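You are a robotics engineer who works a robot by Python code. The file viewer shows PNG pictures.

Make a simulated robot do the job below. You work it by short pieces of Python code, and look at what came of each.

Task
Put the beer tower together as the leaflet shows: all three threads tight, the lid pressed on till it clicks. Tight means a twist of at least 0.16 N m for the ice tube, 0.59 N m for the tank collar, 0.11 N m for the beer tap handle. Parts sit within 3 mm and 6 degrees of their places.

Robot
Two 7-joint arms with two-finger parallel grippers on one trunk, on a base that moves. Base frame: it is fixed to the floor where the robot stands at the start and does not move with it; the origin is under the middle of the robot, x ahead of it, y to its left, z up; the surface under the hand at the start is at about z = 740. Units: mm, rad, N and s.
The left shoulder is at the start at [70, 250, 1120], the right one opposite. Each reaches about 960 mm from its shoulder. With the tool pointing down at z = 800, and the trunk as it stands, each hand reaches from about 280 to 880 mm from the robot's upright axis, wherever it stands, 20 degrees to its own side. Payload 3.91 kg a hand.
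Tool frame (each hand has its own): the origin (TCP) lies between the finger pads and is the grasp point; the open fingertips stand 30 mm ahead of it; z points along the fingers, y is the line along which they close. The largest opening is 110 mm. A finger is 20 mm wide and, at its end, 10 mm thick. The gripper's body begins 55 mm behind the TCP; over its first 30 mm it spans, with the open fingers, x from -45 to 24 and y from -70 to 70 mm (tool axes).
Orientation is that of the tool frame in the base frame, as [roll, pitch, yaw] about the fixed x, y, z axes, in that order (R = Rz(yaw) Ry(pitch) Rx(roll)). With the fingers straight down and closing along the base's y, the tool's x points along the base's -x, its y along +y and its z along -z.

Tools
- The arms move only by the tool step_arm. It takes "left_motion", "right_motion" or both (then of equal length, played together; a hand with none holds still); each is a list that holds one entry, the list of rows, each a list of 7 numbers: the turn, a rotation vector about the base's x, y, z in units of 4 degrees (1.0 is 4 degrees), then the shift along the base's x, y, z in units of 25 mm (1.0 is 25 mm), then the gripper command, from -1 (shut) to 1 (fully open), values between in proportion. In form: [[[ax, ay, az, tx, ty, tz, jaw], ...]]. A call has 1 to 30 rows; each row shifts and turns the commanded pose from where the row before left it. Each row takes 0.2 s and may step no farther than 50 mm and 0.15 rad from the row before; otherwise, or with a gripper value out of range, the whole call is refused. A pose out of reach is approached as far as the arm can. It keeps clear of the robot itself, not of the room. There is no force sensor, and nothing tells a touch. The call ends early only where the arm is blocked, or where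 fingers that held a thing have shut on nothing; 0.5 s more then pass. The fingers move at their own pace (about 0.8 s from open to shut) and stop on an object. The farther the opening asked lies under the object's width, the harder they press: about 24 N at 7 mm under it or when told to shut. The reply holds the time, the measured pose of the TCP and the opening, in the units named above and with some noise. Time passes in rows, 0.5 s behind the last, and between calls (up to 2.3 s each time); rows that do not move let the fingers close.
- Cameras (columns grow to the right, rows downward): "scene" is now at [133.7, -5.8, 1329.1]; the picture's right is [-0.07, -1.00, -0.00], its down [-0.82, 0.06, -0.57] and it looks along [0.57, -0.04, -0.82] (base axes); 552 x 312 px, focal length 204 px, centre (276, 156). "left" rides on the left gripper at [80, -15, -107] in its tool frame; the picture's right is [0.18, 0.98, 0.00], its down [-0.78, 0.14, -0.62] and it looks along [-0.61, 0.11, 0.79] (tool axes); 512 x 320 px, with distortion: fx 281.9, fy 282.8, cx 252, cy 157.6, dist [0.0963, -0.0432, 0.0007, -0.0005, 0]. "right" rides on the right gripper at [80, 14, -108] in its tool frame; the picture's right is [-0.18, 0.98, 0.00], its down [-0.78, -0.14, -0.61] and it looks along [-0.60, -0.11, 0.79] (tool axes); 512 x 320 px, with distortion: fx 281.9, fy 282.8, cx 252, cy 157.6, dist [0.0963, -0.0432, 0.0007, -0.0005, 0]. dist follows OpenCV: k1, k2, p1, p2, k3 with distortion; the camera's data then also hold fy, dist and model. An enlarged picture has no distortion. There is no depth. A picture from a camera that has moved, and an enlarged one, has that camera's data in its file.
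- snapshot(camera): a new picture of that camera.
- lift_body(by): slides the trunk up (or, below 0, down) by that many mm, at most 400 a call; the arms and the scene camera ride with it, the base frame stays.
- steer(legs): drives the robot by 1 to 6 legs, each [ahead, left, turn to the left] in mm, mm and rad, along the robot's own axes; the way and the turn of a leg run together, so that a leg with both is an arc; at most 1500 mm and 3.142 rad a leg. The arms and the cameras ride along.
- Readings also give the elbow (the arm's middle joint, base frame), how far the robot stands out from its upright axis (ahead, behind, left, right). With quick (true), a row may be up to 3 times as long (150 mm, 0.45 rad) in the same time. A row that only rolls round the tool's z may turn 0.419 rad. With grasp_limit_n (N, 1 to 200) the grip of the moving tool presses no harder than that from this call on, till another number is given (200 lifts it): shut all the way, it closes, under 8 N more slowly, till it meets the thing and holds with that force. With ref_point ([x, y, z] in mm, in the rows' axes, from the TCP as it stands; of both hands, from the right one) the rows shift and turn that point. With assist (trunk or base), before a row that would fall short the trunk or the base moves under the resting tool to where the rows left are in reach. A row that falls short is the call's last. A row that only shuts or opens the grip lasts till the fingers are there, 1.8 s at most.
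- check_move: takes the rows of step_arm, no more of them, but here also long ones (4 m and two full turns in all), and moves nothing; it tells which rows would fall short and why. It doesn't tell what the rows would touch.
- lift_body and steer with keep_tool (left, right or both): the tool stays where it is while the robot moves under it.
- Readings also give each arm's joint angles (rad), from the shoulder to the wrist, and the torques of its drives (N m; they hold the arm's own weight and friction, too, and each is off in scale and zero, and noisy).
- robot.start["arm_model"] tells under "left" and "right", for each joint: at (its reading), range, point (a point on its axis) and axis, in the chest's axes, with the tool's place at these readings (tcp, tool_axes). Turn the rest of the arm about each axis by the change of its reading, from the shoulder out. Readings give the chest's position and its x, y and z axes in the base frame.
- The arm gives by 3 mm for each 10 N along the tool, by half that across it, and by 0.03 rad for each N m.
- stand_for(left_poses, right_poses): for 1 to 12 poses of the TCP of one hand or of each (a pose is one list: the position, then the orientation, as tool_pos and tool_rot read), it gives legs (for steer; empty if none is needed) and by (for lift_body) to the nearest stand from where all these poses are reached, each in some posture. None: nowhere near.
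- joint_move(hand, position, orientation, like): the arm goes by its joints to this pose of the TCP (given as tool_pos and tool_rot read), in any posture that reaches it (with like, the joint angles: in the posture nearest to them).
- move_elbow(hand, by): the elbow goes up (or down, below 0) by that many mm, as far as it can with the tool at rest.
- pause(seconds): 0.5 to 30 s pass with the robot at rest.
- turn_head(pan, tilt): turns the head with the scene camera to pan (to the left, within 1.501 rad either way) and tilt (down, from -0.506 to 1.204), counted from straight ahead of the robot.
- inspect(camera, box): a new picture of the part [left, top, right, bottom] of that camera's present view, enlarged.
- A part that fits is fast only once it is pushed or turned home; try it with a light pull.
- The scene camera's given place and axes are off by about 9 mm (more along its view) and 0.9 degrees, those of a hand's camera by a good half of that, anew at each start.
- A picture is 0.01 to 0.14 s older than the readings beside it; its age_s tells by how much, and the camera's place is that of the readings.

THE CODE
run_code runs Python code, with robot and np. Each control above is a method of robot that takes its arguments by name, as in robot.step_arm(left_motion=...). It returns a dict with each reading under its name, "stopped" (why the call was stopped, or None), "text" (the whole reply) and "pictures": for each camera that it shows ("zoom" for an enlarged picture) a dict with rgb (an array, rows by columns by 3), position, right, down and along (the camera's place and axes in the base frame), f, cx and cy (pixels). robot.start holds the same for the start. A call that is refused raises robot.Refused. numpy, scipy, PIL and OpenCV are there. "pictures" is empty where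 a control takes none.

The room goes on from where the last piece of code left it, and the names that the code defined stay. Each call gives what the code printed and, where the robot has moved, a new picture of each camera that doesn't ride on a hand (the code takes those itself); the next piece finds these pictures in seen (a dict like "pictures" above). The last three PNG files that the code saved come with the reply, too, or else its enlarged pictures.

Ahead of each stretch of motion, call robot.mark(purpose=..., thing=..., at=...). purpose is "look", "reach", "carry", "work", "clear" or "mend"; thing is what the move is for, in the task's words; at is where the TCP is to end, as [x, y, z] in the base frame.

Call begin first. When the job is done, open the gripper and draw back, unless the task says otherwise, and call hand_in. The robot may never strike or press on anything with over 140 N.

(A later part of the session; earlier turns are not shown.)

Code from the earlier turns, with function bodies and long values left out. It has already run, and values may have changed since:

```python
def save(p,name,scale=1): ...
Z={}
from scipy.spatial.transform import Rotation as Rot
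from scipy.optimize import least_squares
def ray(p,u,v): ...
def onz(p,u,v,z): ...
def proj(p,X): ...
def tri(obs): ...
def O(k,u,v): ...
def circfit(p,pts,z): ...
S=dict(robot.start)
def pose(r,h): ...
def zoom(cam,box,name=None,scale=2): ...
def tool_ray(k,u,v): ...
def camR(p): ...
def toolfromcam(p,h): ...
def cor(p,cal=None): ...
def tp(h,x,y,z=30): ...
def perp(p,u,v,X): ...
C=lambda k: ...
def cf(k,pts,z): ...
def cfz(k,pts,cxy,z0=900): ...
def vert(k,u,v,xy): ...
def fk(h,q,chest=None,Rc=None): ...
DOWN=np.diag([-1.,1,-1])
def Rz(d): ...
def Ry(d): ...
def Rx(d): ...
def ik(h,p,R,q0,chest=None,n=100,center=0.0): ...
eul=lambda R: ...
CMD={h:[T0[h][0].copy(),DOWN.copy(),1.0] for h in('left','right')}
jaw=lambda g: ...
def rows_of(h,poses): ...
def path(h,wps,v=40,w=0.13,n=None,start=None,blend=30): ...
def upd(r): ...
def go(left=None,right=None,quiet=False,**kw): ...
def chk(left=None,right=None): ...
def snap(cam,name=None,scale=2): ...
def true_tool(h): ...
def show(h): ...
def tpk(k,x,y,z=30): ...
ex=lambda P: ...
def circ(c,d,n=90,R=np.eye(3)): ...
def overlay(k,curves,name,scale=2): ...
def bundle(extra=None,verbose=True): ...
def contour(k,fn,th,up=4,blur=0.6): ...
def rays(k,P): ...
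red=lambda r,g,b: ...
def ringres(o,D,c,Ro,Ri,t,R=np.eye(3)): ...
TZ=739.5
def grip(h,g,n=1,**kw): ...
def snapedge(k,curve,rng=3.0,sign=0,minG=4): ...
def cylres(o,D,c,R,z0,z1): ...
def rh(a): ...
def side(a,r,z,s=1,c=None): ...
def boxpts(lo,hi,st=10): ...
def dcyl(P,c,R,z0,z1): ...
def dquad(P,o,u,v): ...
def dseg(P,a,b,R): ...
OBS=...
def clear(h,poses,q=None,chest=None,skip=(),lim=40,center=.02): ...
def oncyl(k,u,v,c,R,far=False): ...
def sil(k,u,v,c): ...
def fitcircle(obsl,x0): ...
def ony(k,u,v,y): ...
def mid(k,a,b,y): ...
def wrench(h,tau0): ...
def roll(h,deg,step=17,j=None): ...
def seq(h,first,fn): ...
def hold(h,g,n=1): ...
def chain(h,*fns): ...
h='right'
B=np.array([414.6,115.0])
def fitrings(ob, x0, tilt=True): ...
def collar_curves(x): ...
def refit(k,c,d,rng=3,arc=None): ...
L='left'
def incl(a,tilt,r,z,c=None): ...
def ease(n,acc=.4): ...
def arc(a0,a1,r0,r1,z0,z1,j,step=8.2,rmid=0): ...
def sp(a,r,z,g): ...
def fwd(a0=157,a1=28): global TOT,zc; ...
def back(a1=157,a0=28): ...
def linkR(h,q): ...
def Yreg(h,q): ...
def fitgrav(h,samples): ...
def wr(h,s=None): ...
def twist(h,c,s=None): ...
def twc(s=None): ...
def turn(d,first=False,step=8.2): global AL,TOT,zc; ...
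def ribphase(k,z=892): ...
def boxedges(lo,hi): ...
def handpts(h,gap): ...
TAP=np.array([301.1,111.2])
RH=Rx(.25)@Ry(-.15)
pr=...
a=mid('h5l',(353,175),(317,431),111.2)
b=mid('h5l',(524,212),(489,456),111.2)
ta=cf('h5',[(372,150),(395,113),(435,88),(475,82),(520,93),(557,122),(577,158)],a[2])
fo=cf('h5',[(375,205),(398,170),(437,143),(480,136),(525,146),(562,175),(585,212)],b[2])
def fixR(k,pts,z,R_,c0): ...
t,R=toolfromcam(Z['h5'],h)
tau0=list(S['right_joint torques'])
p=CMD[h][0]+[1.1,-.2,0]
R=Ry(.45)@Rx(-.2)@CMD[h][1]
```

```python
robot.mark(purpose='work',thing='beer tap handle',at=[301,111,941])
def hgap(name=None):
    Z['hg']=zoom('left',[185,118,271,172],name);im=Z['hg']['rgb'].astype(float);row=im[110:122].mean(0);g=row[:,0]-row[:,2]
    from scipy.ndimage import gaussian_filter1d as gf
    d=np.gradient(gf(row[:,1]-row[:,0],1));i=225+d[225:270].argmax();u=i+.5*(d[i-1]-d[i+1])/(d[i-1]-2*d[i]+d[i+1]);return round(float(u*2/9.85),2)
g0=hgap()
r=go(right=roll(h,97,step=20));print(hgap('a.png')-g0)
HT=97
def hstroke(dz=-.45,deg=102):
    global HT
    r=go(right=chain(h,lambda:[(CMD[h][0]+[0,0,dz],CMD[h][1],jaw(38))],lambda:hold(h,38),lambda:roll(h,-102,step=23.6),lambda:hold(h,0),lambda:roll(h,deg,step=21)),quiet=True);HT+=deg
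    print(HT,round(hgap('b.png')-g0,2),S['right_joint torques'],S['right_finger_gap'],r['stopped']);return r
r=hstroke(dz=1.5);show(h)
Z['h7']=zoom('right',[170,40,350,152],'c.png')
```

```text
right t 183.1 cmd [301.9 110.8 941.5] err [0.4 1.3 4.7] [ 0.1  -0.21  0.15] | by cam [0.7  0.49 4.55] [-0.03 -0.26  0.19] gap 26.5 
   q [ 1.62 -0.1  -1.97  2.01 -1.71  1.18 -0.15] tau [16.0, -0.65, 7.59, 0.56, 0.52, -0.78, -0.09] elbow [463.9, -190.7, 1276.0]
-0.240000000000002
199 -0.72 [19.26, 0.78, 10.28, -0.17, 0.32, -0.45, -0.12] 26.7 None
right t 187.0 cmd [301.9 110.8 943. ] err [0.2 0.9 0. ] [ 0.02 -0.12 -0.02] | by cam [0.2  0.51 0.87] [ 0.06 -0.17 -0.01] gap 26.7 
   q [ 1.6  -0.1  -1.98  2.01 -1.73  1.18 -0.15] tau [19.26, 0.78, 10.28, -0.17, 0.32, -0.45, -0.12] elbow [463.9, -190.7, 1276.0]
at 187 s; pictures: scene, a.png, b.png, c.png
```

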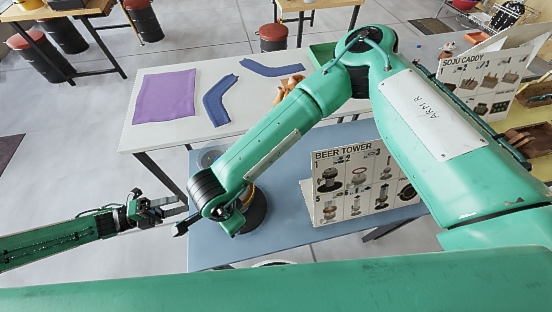

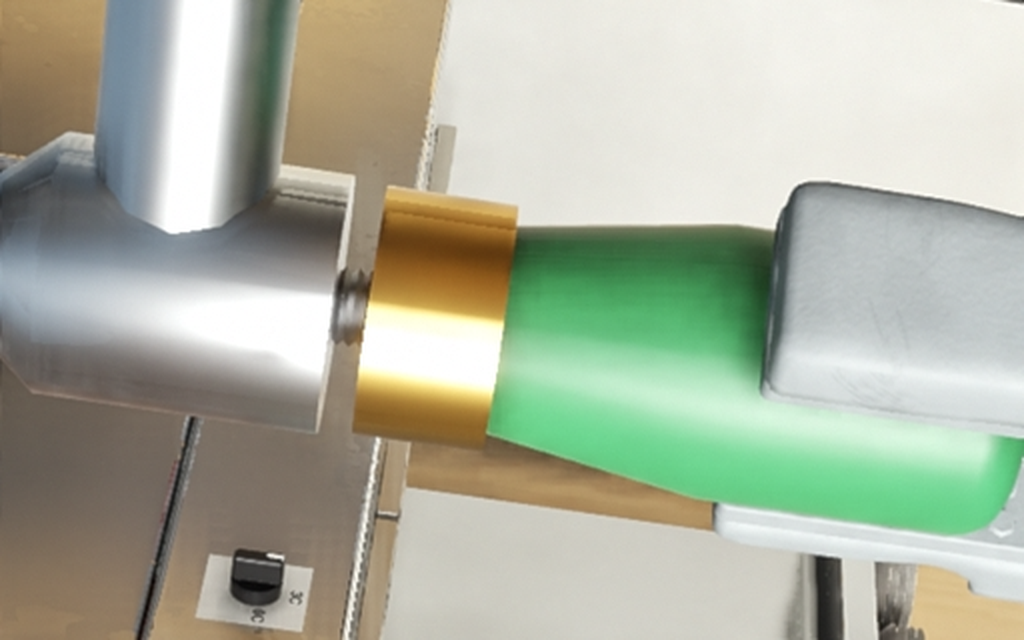

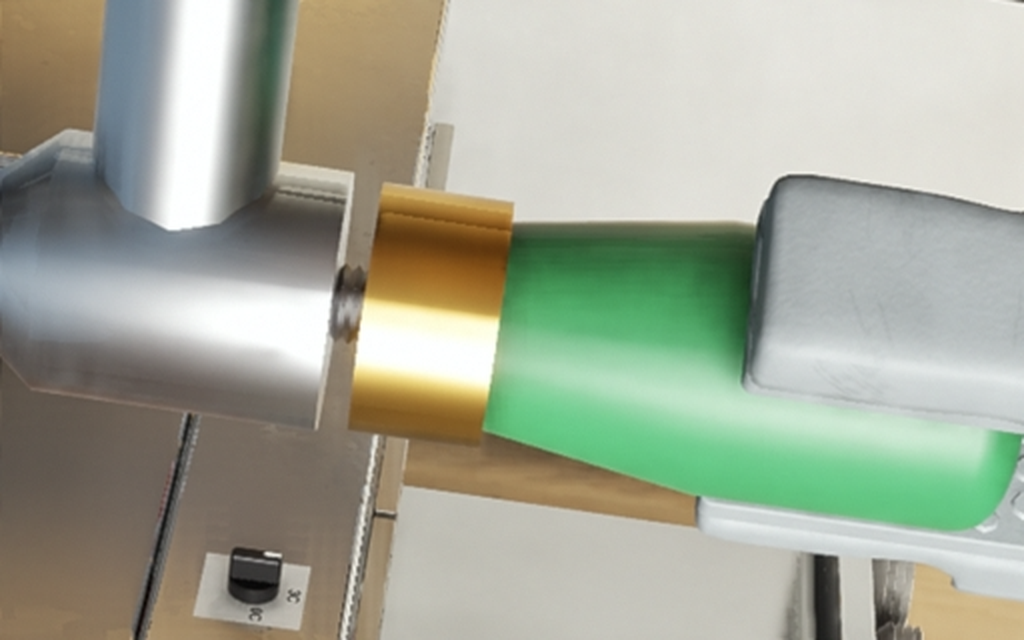

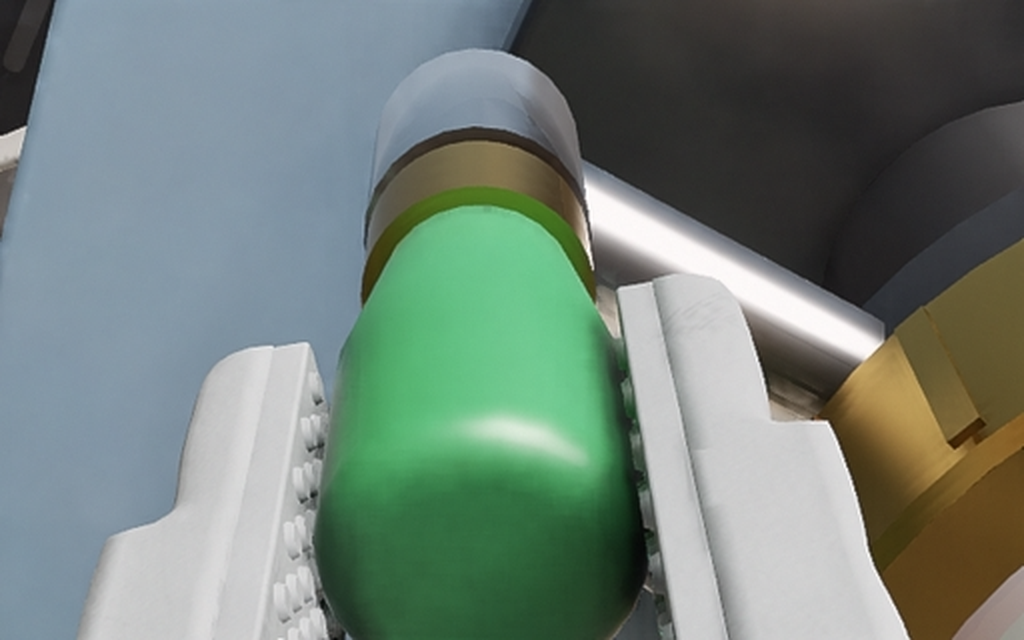

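```python
def hstroke(dz=-.45,deg=102,**kw):
    global HT
    r=go(right=chain(h,lambda:hold(h,38),lambda:[(CMD[h][0]+[0,0,dz],CMD[h][1]@Rz(-8),jaw(38))],lambda:[(CMD[h][0],CMD[h][1]@Rz(-a),jaw(38)) for a in(18,40,62,83,94)],lambda:hold(h,0),lambda:roll(h,deg,step=21)),quiet=True,**kw);HT+=deg
    g=round(hgap('b.png')-g0,2);print(HT,g,S['right_joint torques'],S['right_finger_gap'],r['stopped']);return r,g
for i in range(8):
    r,g=hstroke()
    if r['stopped'] or g<-3.25 or S['right_joint torques'][6]>.03:break
show(h)
Z['h8w']=zoom('left',[170,40,490,240],'a.png')
```

```text
301 -0.96 [18.98, -0.72, 10.02, 1.36, 0.39, -0.37, -0.03] 26.9 None
403 -1.31 [17.73, -0.91, 9.13, 1.17, 0.63, -0.43, -0.07] 26.9 None
505 -1.63 [19.31, -1.06, 9.48, 1.31, 0.36, -0.44, -0.05] 26.9 None
607 -2.19 [19.57, 0.72, 10.19, 0.82, 0.23, -0.4, 0.0] 26.9 None
709 -2.43 [18.49, 0.55, 9.67, 1.72, 0.76, -0.09, -0.07] 26.9 None
811 -2.85 [19.01, 0.42, 9.93, 0.09, 0.22, -0.42, -0.09] 26.9 None
913 -3.2 [19.29, -0.33, 9.64, 0.13, -0.02, -0.22, -0.02] 26.6 None
1015 -3.59 [19.78, 0.9, 11.15, 0.92, 0.0, -0.32, -0.01] 26.6 None
right t 219.7 cmd [301.9 110.8 939.4] err [0.2 0.6 1. ] [0.24 0.07 0.21] | by cam [-0.97 -0.1  -0.04] [ 0.14 -0.01  0.19] gap 26.6 
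   q [ 1.61 -0.11 -1.99  2.01 -1.72  1.16 -0.15] tau [19.78, 0.9, 11.15, 0.92, 0.0, -0.32, -0.01] elbow [467.3, -186.4, 1277.3]
at 220 s; pictures: scene, b.png, a.png
```

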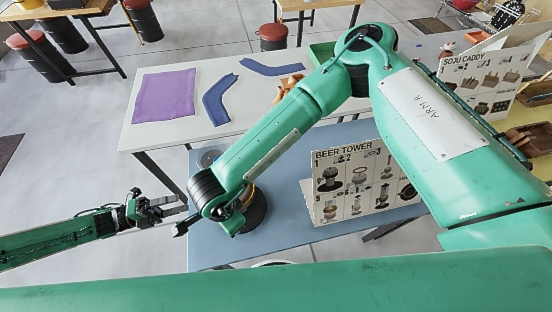

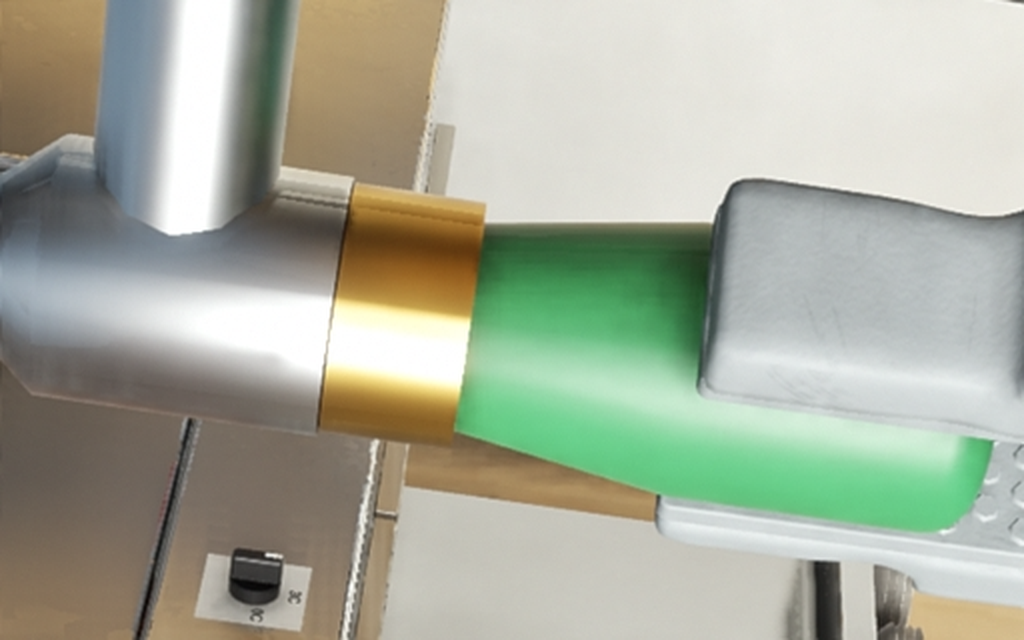

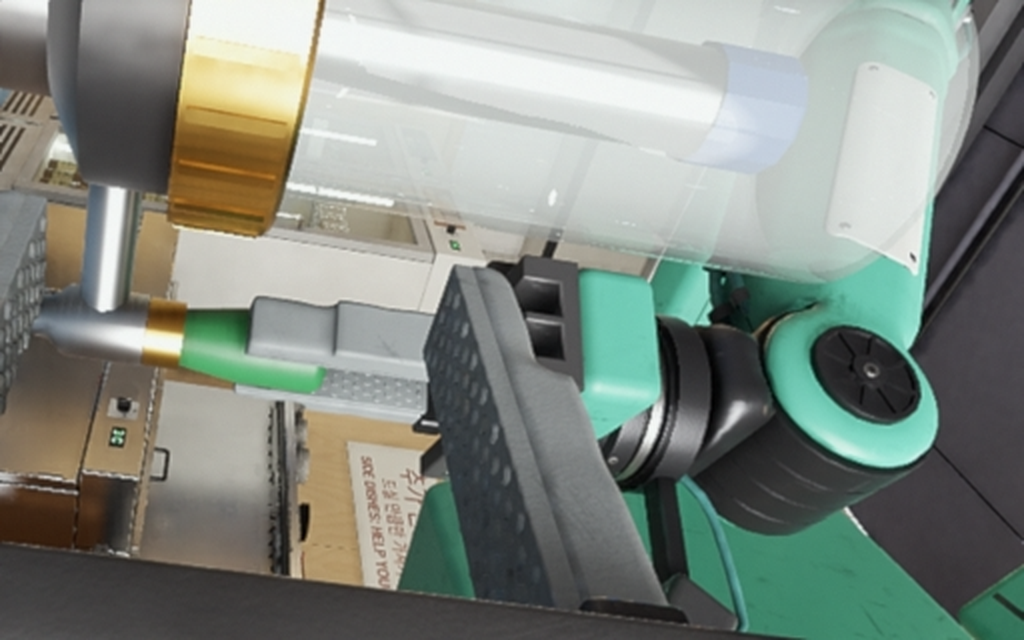

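```python
r,g=hstroke(dz=-.2,deg=27)
hi=0
for i in range(5):
    r=go(right=roll(h,15,step=8),quiet=True);HT+=15;print(HT,round(hgap('b.png')-g0,2),S['right_joint torques'],S['right_finger_gap'])
    hi+=S['right_joint torques'][6]>.12
    if hi>=2 or S['right_joint torques'][6]>.22:break
show(h)
```

```text
1042 -3.63 [18.87, 1.22, 9.7, 0.62, 0.2, -0.15, -0.09] 26.6 None
1057 -3.69 [19.32, 1.39, 9.53, -0.17, 0.12, -0.12, -0.01] 26.6
1072 -3.74 [19.16, 1.74, 9.83, 0.27, 0.11, -0.25, 0.1] 26.6
1087 -3.75 [19.51, 1.66, 9.47, 0.07, 0.17, -0.2, 0.22] 27.0
1102 -3.73 [18.59, 1.02, 9.31, -0.13, 0.48, 0.01, 0.41] 26.9
right t 225.9 cmd [301.9 110.8 939.2] err [0.1 0.6 1.7] [0.08 0.16 0.96] | by cam [ 0.64  0.8  -0.52] [0.05 0.02 1.04] gap 26.9 
   q [ 1.63 -0.12 -2.    2.01 -1.71  1.15 -0.42] tau [18.59, 1.02, 9.31, -0.13, 0.48, 0.01, 0.41] elbow [464.9, -185.2, 1284.2]
at 226 s; pictures: scene, b.png
```

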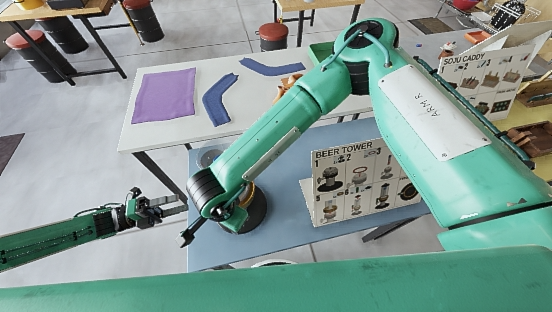

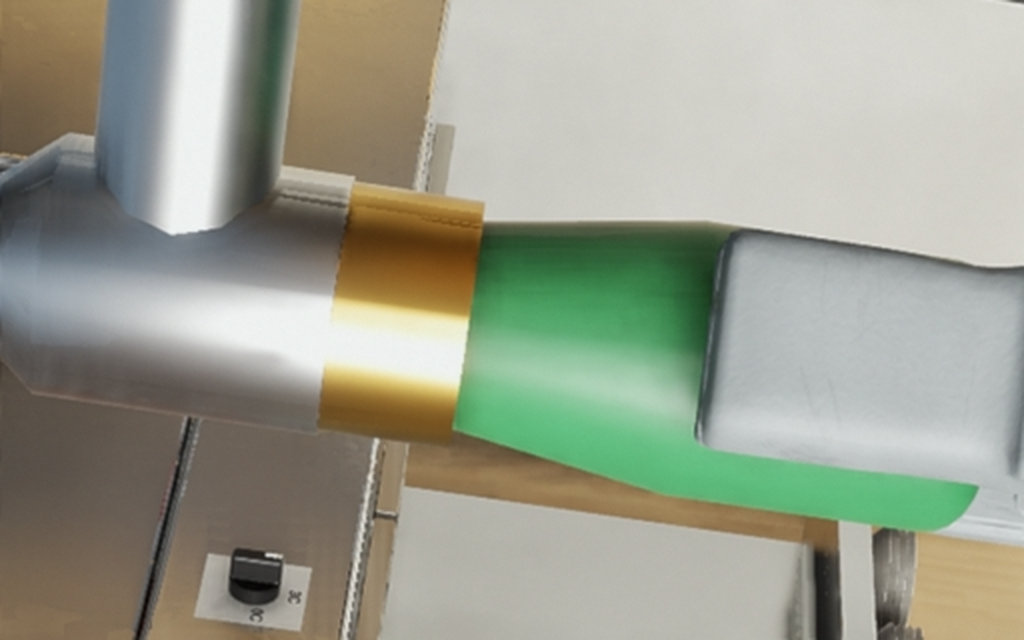

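```python
OBS['handle']=lambda P:dcyl(P,TAP,14,872,940)
OBS['collar']=lambda P:dcyl(P,B,67.3,874,908)
OBS['lid0']=lambda P:np.minimum(dcyl(P,[628.2,235.5],55,TZ,755),dcyl(P,[628.2,235.5],17,TZ,783))
robot.mark(purpose='clear',thing='beer tap handle',at=[330,-200,1130])
r=grip(h,52,quiet=True)
pr=path(h,[([294,110,990],None,None),([285,10,1060],Rz(-25)@DOWN,jaw(80)),([330,-200,1130],None,1)],v=40,blend=18)
clear(h,pr,center=0)
RLid=Rz(192)@DOWN
pl=path(L,[([470,310,915],Rot.from_rotvec(.35*Rot.from_matrix(RLid@CMD[L][1].T).as_rotvec()).as_matrix()@CMD[L][1],None),([622,240,880],RLid,jaw(60)),([628.2,235.5,838],None,None)],v=36,w=.14,blend=20)
clear(L,pl)
t=chk(left=pl+[pl[-1]]*max(0,len(pr)-len(pl)),right=pr+[pr[-1]]*max(0,len(pl)-len(pr)))['text'];print(t)
if 'every row' in t:
    robot.mark(purpose='reach',thing='lid',at=[628,235,786])
    r=go(left=pl,right=pr)
    Z['l1']=zoom('left',[130,0,380,156],'a.png');Z['l1s']=zoom('scene',[150,120,330,240],'b.png')
```

```text
right 12 rows; ik err 0.026 q [ 1.97  0.96 -1.8   2.51 -1.34  1.45 -1.19] elbow [ 297.16 -564.49 1361.69] {('finger', 'head'): (38.7, 0), ('finger', 'tank'): (35.1, 0), ('finger', 'handle'): (10.6, 0), ('finger', 'collar'): (26.9, 0), ('body', 'tank'): (17.3, 0), ('wrist', 'tank'): (17.0, 0), ('fore', 'tank'): (32.6, 0)}
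left 15 rows; ik err 0.0 q [ 1.19  0.66 -1.61  1.43 -1.85  1.27  1.03] elbow [ 375.11  480.14 1144.06] {('finger', 'lid0'): (28.2, 14)}
right hand would fall short: row 9, 10, 11 (row 9: joint 4 at its end (1 is at the shoulder); short by 10.0 mm and 0.0 rad; the last pose is in reach with the trunk moved by -50.0 mm; with assist the robot looks for a place from which the rows are in reach)
at 226 s; pictures: scene
```

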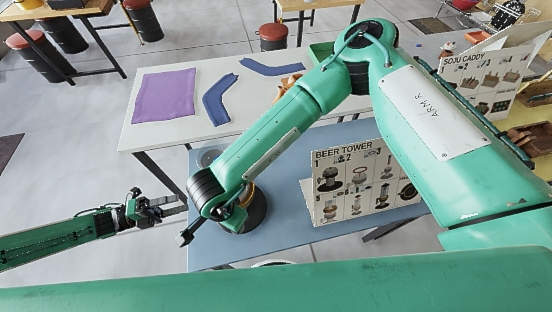

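```python
pr=path(h,[([294,110,990],None,None),([298,10,1070],None,jaw(80)),([420,-130,1130],None,1)],v=40,blend=18)
clear(h,pr,center=0)
t=chk(left=pl+[pl[-1]]*max(0,len(pr)-len(pl)),right=pr+[pr[-1]]*max(0,len(pl)-len(pr)))['text'];print(t)
if 'every row' in t:
    robot.mark(purpose='reach',thing='lid',at=[628,235,786])
    r=go(left=pl,right=pr)
    Z['l1']=zoom('left',[130,0,380,156],'a.png');Z['l1s']=zoom('scene',[150,120,330,240],'b.png')
```

```text
right 12 rows; ik err 0.0 q [ 1.94  0.7  -1.82  2.24 -1.34  1.39 -1.07] elbow [ 367.43 -491.66 1381.35] {('finger', 'head'): (38.0, 0), ('finger', 'tap'): (39.2, 0), ('finger', 'tank'): (34.4, 3), ('finger', 'handle'): (10.7, 0), ('finger', 'collar'): (26.2, 0), ('body', 'tank'): (15.0, 2), ('wrist', 'tank'): (16.4, 0), ('fore', 'tank'): (31.9, 0)}
every row is in reach
left t 230.5 cmd [628.2 235.5 838. ] err [1.1 0.7 0.7] [-0.14  0.21  0.09] | by cam [0.55 0.38 1.23] [-0.1   0.36 -0.06] gap 59.7 
   q [ 1.54  0.57 -2.18  1.44 -1.51  0.95  1.07] tau [29.79, -0.43, 5.7, -0.45, 0.1, -0.26, -0.03] elbow [415.1, 453.9, 1246.6]
right t 230.5 cmd [ 420. -130. 1130.] err [1.3 1.2 0.8] [-0.14  0.04  0.11] | by cam [0.35 1.43 0.25] [-0.08  0.08  0.15] gap 107.6 
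   q [ 1.94  0.69 -1.81  2.24 -1.34  1.4  -1.05] tau [18.82, -2.35, 8.89, -2.96, 0.08, -0.26, -0.03] elbow [369.5, -492.4, 1384.1]
at 231 s; pictures: scene, a.png, b.png
```

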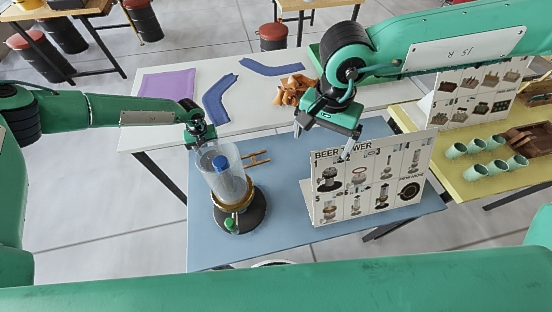

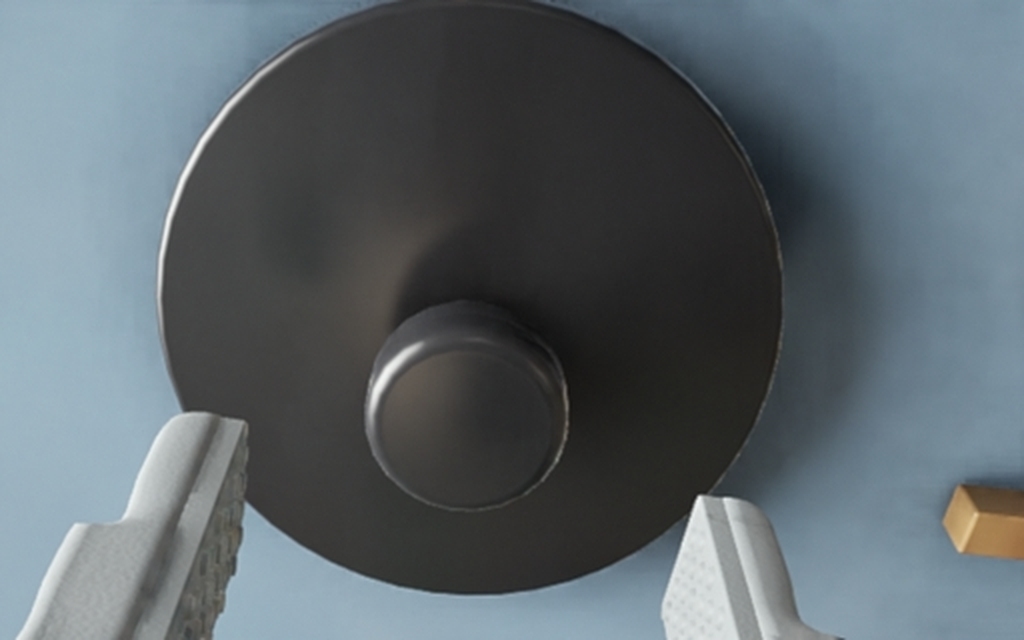

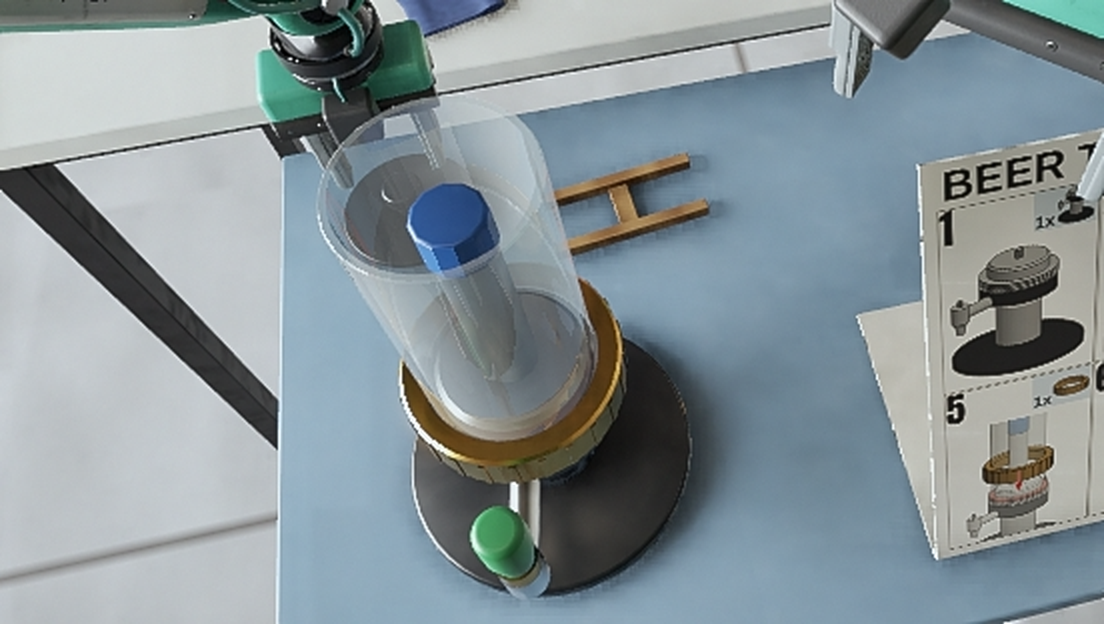

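```python
x,e=fitcircle([('l1',[(157,290),(178,402),(250,505),(350,572),(470,595),(600,570),(715,488),(770,390),(784,290)]),('ring0',[(61,360),(270,200),(423,315),(130,243),(360,222)]),('Lring',[(628,265),(930,260),(780,417),(680,378),(885,372)])],[628,235,754,54]);print('disc',x,e)
print('knob',tri([(C('l1'),466/2,428/2),(C('ring0'),211/2,269/2),(C('Lring'),779/2,303/2)]))
print(cfz('l1',[(365,405),(390,475),(467,511),(545,478),(570,408)],x[:2]))
print('edge',oncyl('ring0',210,473,x[:2],53),oncyl('ring0',213,487,x[:2],54.3),'neck foot',oncyl('ring0',232,349,x[:2],11),'head bottom',oncyl('ring0',212,334,x[:2],16.6))
Z['rim']=zoom('scene',[170,130,280,192]);print('rim',refit('rim',[*B,1094.2],101.4))
```

```text
disc [628.04 236.44 751.26  54.93] 0.49
knob (array([628.38, 236.01, 782.24]), [0.61, 0.06, 0.6])
(779.7, (array([628.07, 236.35]), 32.7, 0.23))
edge [575.07 238.45 752.57] [573.8  239.06 747.27] neck foot [617.06 235.68 758.37] head bottom [611.44 236.46 772.62]
rim (array([413.47, 115.37,  50.64]), 98, 0.45)
at 231 s; pictures: 430_zoom.png
```

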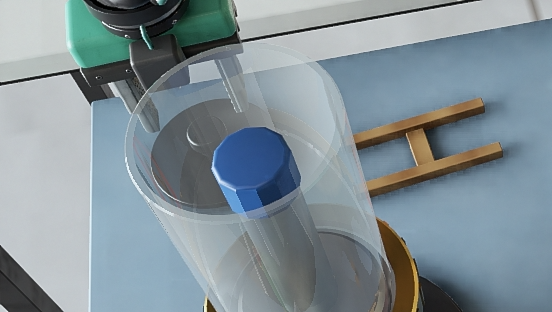

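```python
r=go(left=path(L,[([627.6,235.9,787.5],Rx(.1)@Ry(-.25)@RLid,jaw(46))],v=24))
r=grip(L,0,grasp_limit_n=200)
Z['l2']=zoom('left',[110,0,410,188],'a.png')
if 29<S['left_finger_gap']<35:
    del OBS['lid0']
    pl=path(L,[([624,234,860],None,None),([545,190,1160],None,None),([425,122,1180],RLid,None),([414,114.8,1156],None,None)],v=40,blend=25)
    clear(L,pl,center=0,skip=('table',))
    print('lid-tank',min(OBS['tank'](np.r_[circ(p+[0,0,-49.5],94),circ(p+[0,0,-41],110)]).min() for p,_,_ in pl))
    t=chk(left=pl)['text'];print(t)
    if 'every row' in t:
        robot.mark(purpose='carry',thing='lid',at=[414,115,1136])
        r=go(left=pl)
        Z['l3']=zoom('left',[110,0,410,188],'b.png');Z['l3s']=zoom('scene',[160,120,280,188],'c.png')
```

```text
left t 231.7 cmd [627.6 235.9 787.5] err [ 1.9 -0.5  1.9] [-0.29  0.15  0.03] | by cam [ 0.85 -0.2   1.2 ] [-0.22  0.28 -0.1 ] gap 47.7 
   q [ 1.45  0.53 -2.18  1.36 -1.54  0.89  1.06] tau [30.41, -0.09, 4.82, -0.12, -0.08, -0.32, 0.06] elbow [419.3, 439.5, 1212.5]
left t 232.3 cmd [627.6 235.9 787.5] err [ 1.8 -1.   2.7] [-0.23  0.16 -0.03] | by cam [-0.31 -0.45  1.6 ] [-0.18  0.37 -0.1 ] gap 30.4 
   q [ 1.45  0.53 -2.18  1.35 -1.54  0.89  1.06] tau [29.24, -0.49, 4.51, -0.55, -0.01, -0.23, 0.04] elbow [420.8, 437.1, 1215.2]
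left 16 rows; ik err 0.0 q [ 2.14  0.62 -1.95  2.23 -1.21  1.28  1.68] elbow [ 358.61  467.71 1444.64] {('finger', 'tank'): (31.7, 15)}
lid-tank 12.200000000000045
every row is in reach
left t 236.0 cmd [ 414.   114.8 1156. ] err [-0.3 -1.1  2.1] [-0.27  0.   -0.03] | by cam [-1.11 -0.11 -0.32] [-0.08  0.02 -0.04] gap 30.4 
   q [ 2.15  0.62 -1.95  2.23 -1.2   1.28  1.68] tau [21.74, -3.11, 5.26, -3.61, 0.05, -0.17, -0.01] elbow [355.3, 466.6, 1448.7]
at 236 s; pictures: scene, a.png, b.png, c.png
```

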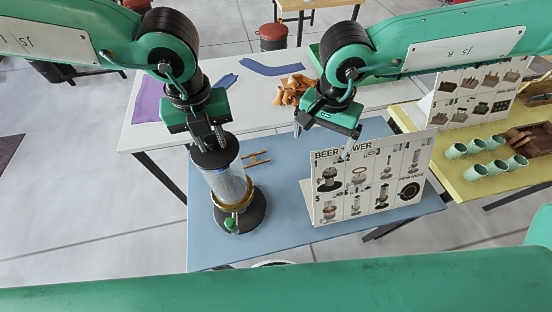

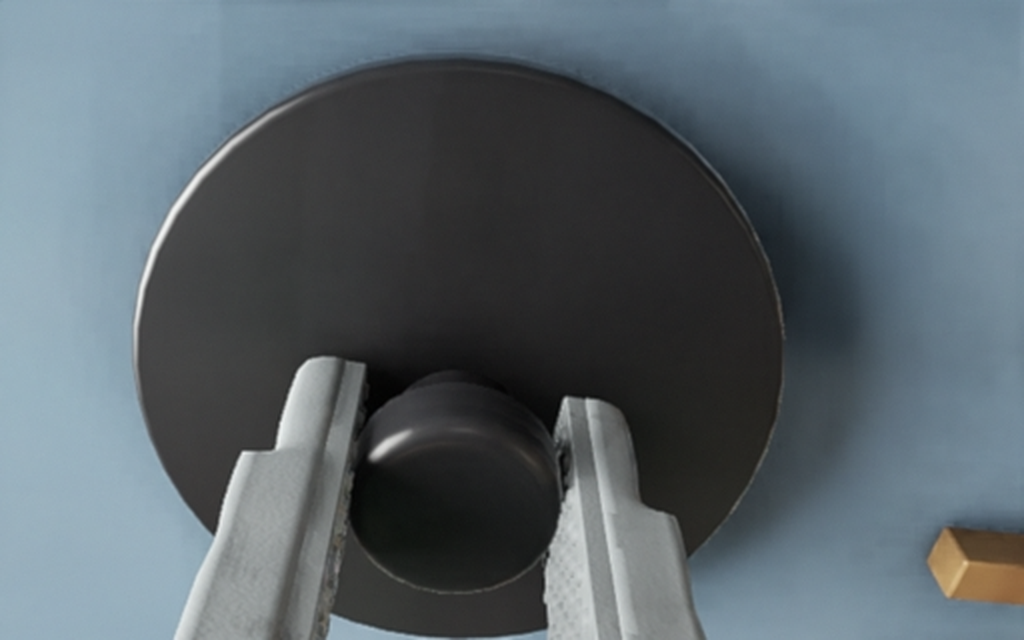

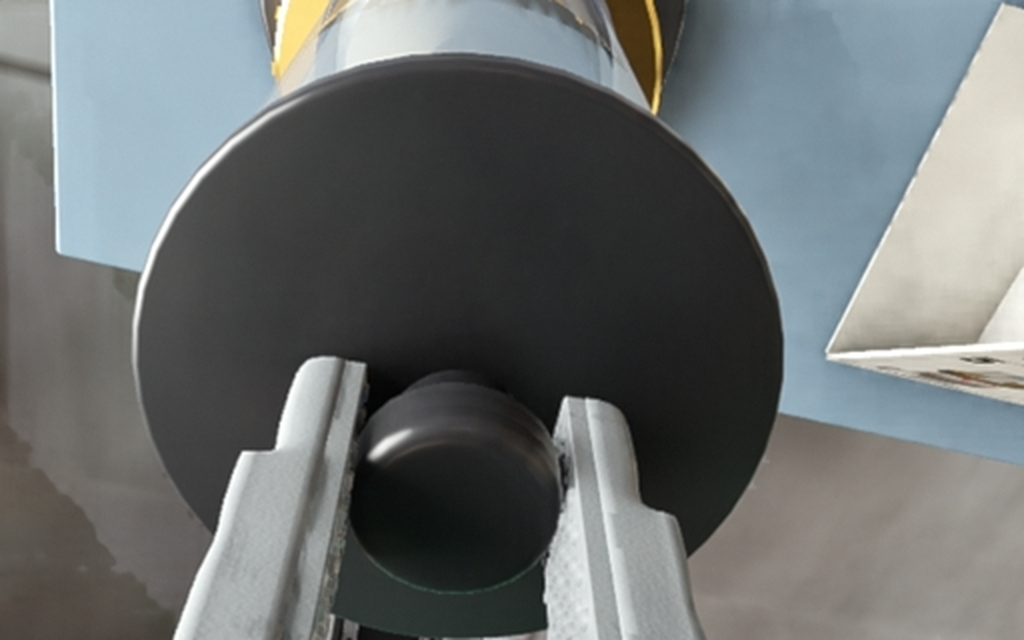

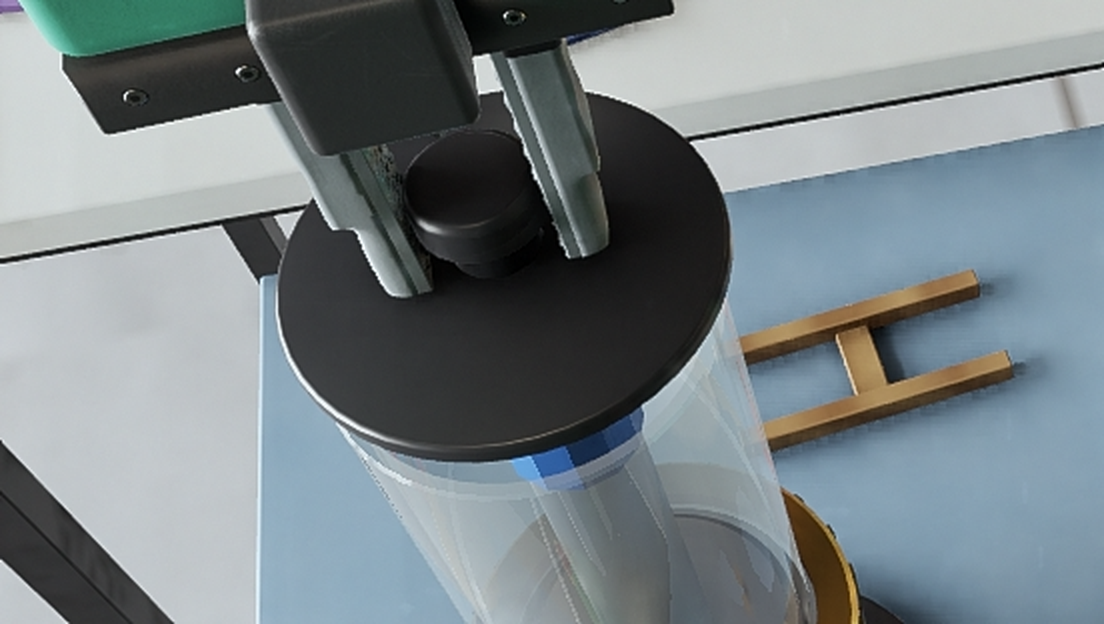

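```python
dark=lambda r,g,b:-(r+g+b)/3
def lidfit(ks,c0):
    ob=[]
    for k,th in ks:
        P=contour(k,dark,-th);o,D=rays(k,P);m=np.abs(cylres(o,D,np.array(c0[:2]),54.5,c0[2]-4,c0[2]))<3;ob.append((o,D[m]))
    s=least_squares(lambda x:np.concatenate([cylres(o,D,x[:2],x[3],x[2]-x[4],x[2]) for o,D in ob]),[*c0,54.5,4],loss='cauchy',f_scale=.25);return s.x,round(float(np.median(np.abs(s.fun))),2)
print(lidfit([('l3',95),('l3s',90)],[414,115,1119]))
print('rim',refit('l3s',[413.8,115.2,1094.2],101.4,rng=2,arc=(130,230)),fixR('l3s',[(345,432),(400,478),(470,499),(520,499),(600,479)],1094.2,50.7,B))
print('tank sides',sil('l3',312,72,B),sil('l3',322,25,B),sil('l3',280,88,B),sil('l3',645,95,B),sil('l3',612,20,B))
overlay('l3s',[circ([413.6,115.2,1094.2],101.4)],'a.png')
```

```text
(array([ 414.12,  114.4 , 1120.28,   53.79,    6.94]), 0.24)
rim (array([411.76, 115.84,  49.55]), 24, 0.1) [411.22 114.65]
tank sides (47.24, 1012.14) (51.08, 981.53) (51.07, 1046.04) (48.38, 1019.05) (49.04, 934.79)
at 236 s; pictures: a.png
```

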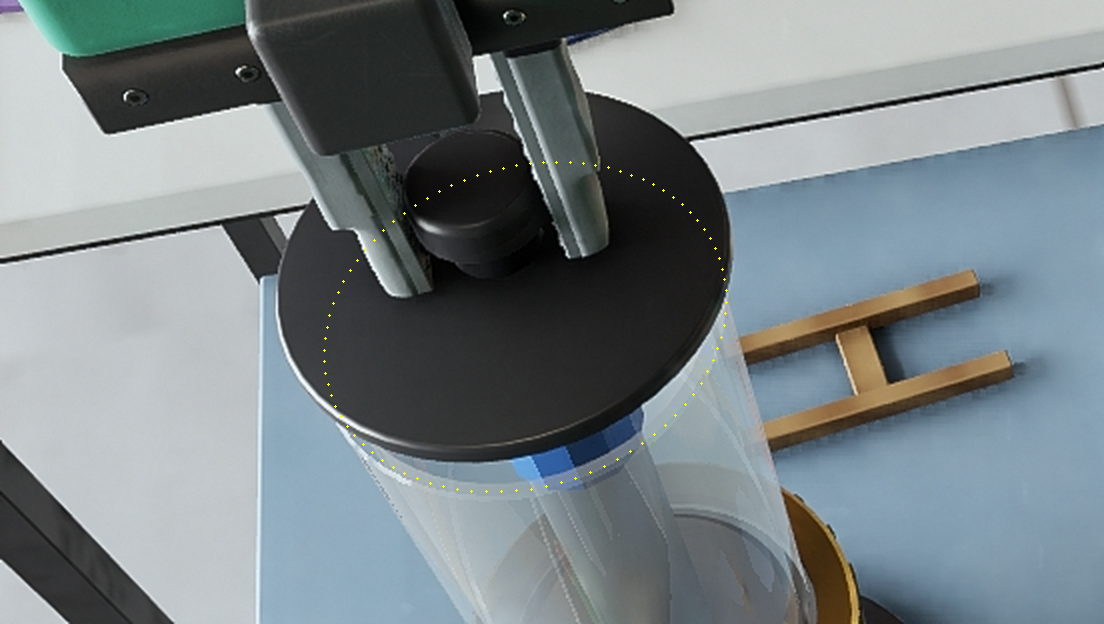

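```python
a=refit('rim',[413.5,115.3,1094.2],93.6,rng=2);print('inner',a)
print('cap',onz(C('rim'),251,158.5,1064.5))
print('inner now',refit('l3s',[*a[0][:2],1094.2],2*a[0][2],rng=3,arc=(150,225)))
print('rail then/now',onz(C('rim'),501,136,751.6),onz(C('l3s'),1007/2,350/2,751.6))
overlay('rim',[circ([*a[0][:2],1094.2],2*a[0][2]),circ([*a[0][:2],1092.7],101.4)],'a.png')
overlay('l3s',[circ([*a[0][:2],1094.2],2*a[0][2]),circ([*a[0][:2],1092.7],101.4),circ([414.12,114.4,1120.3],107.6),circ([414.12,114.4,1113.4],107.6)],'b.png')
```

```text
inner (array([412.31, 115.91,  46.64]), 90, 0.1)
cap [ 413.53  115.74 1064.5 ]
inner now (array([412.51, 116.2 ,  47.14]), 37, 0.12)
rail then/now [624.64  -9.42 751.6 ] [618.84  -7.94 751.6 ]
at 236 s; pictures: a.png, b.png
```

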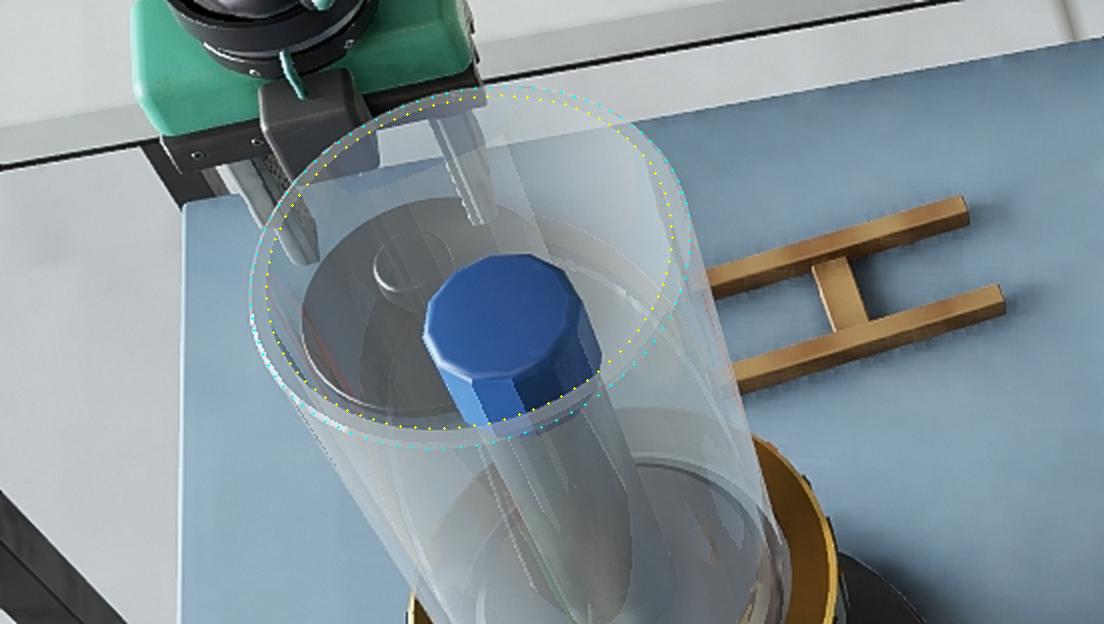

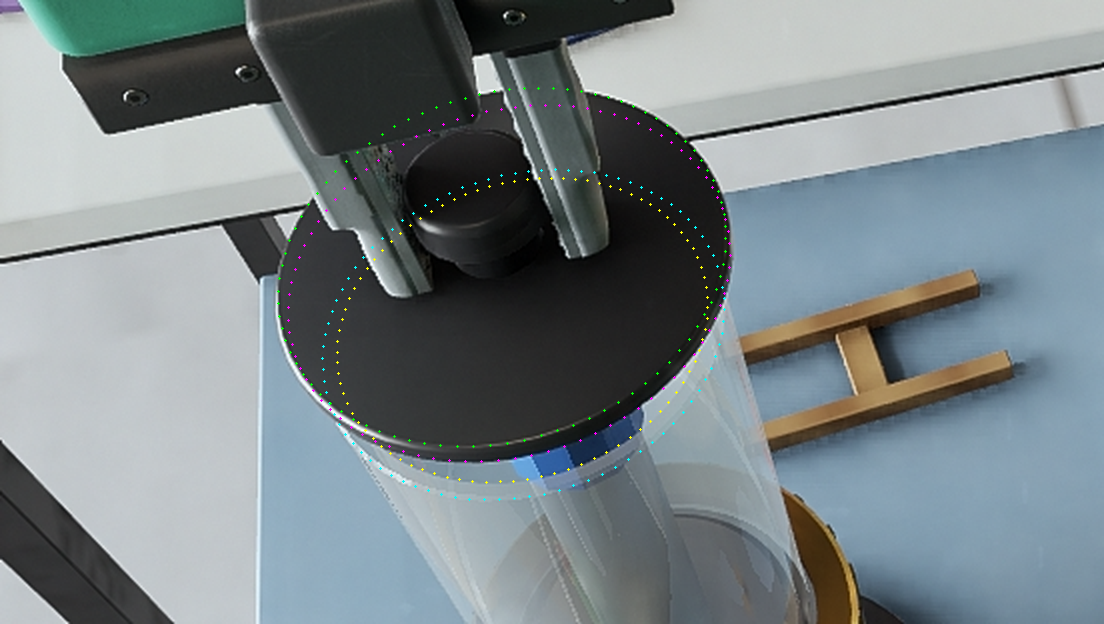

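```python
tauL=list(S['left_joint torques'])
p=CMD[L][0]+[-1.4,1.5,0]
r=go(left=path(L,[(p+[0,0,-5],Rx(.1)@CMD[L][1],None),(p+[0,0,-19],None,None)],v=5.5,blend=1));print(wrench(L,tauL))
Z['l4']=zoom('left',[110,0,410,188],'b.png');Z['l4s']=zoom('scene',[160,125,280,193],'c.png')
print(lidfit([('l4',95),('l4s',90)],[413,116,1102]))
```

```text
left t 237.7 cmd [ 412.6  116.3 1137. ] err [ 0.1 -0.7  1.9] [-0.37  0.   -0.03] | by cam [0.87 0.37 0.35] [-0.24 -0.02 -0.04] gap 30.4 
   q [ 2.13  0.62 -1.98  2.25 -1.25  1.25  1.7 ] tau [21.96, -3.65, 5.56, -2.92, 0.07, -0.15, -0.01] elbow [361.3, 467.5, 1439.4]
[ 1.97  0.96 -0.22 -0.2   0.35 -0.  ]
(array([ 414.19,  116.24, 1101.28,   54.1 ,    8.07]), 0.27)
at 238 s; pictures: scene, b.png, c.png
```

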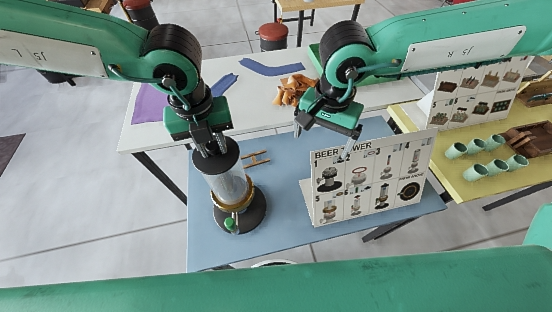

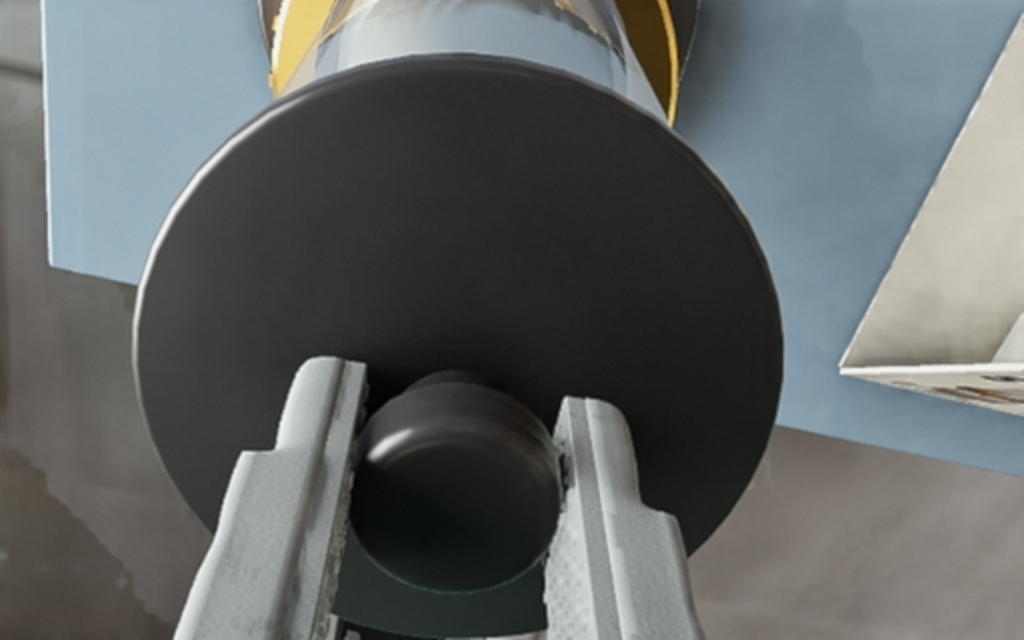

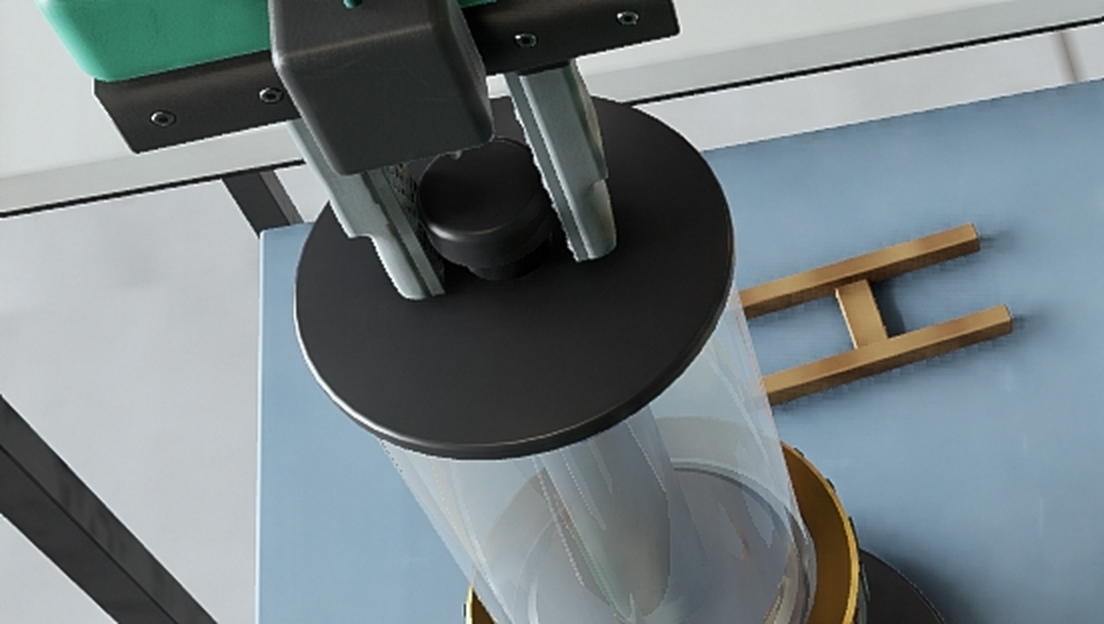

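```python
robot.mark(purpose='work',thing='lid',at=[413,116,1134])
tauL=list(S['left_joint torques'])
def lidstate(n=None):
    Z['lx']=zoom('left',[110,0,410,188],n);Z['lxs']=zoom('scene',[160,125,280,193])
    x=lidfit([('lx',95),('lxs',90)],[413.5,116,1099.5])[0]
    im=Z['lxs']['rgb'].astype(float).mean(2)[:,235:255].mean(1);d=np.gradient(im);i=226+d[226:260].argmax();u=i+.5*(d[i-1]-d[i+1])/(d[i-1]-2*d[i]+d[i+1])
    print('cmd',CMD[L][0][2],'z',S['left_tool_pos'][2],round(true_tool(L)[0][2],1),'lid',x,'edge row',round(u,2),'F',wrench(L,tauL)[:3],S['left_finger_gap'])
lidstate()
for i in range(4):
    r=go(left=path(L,[(CMD[L][0]+[0,0,-5],None,None)],v=7,blend=1),quiet=True);lidstate('a.png')
    if r['stopped']:break
save(Z['lxs'],'b.png',2)
```

```text
cmd 1137.0 z 1138.9 1137.4 lid [ 414.13  116.22 1101.06   54.15    7.67] edge row 229.29 F [-0. -0. -0.] 30.4
cmd 1132.0 z 1137.9 1135.5 lid [ 412.74  115.42 1100.53   53.76    6.91] edge row 230.26 F [-0.98 -1.14  9.08] 30.4
cmd 1127.0 z 1135.3 1135.3 lid [ 413.11  115.69 1099.53   53.91    8.06] edge row 230.42 F [ 1.55 -2.35 17.99] 30.4
cmd 1122.0 z 1135.1 1133.5 lid [ 413.74  116.19 1097.36   54.06    6.97] edge row 229.95 F [-0.54 -2.57 33.84] 30.6
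cmd 1117.0 z 1135.0 1133.4 lid [ 413.76  116.21 1097.46   54.06    7.07] edge row 228.94 F [-1.75  4.35 44.71] 30.5
at 241 s; pictures: scene, a.png, b.png
```

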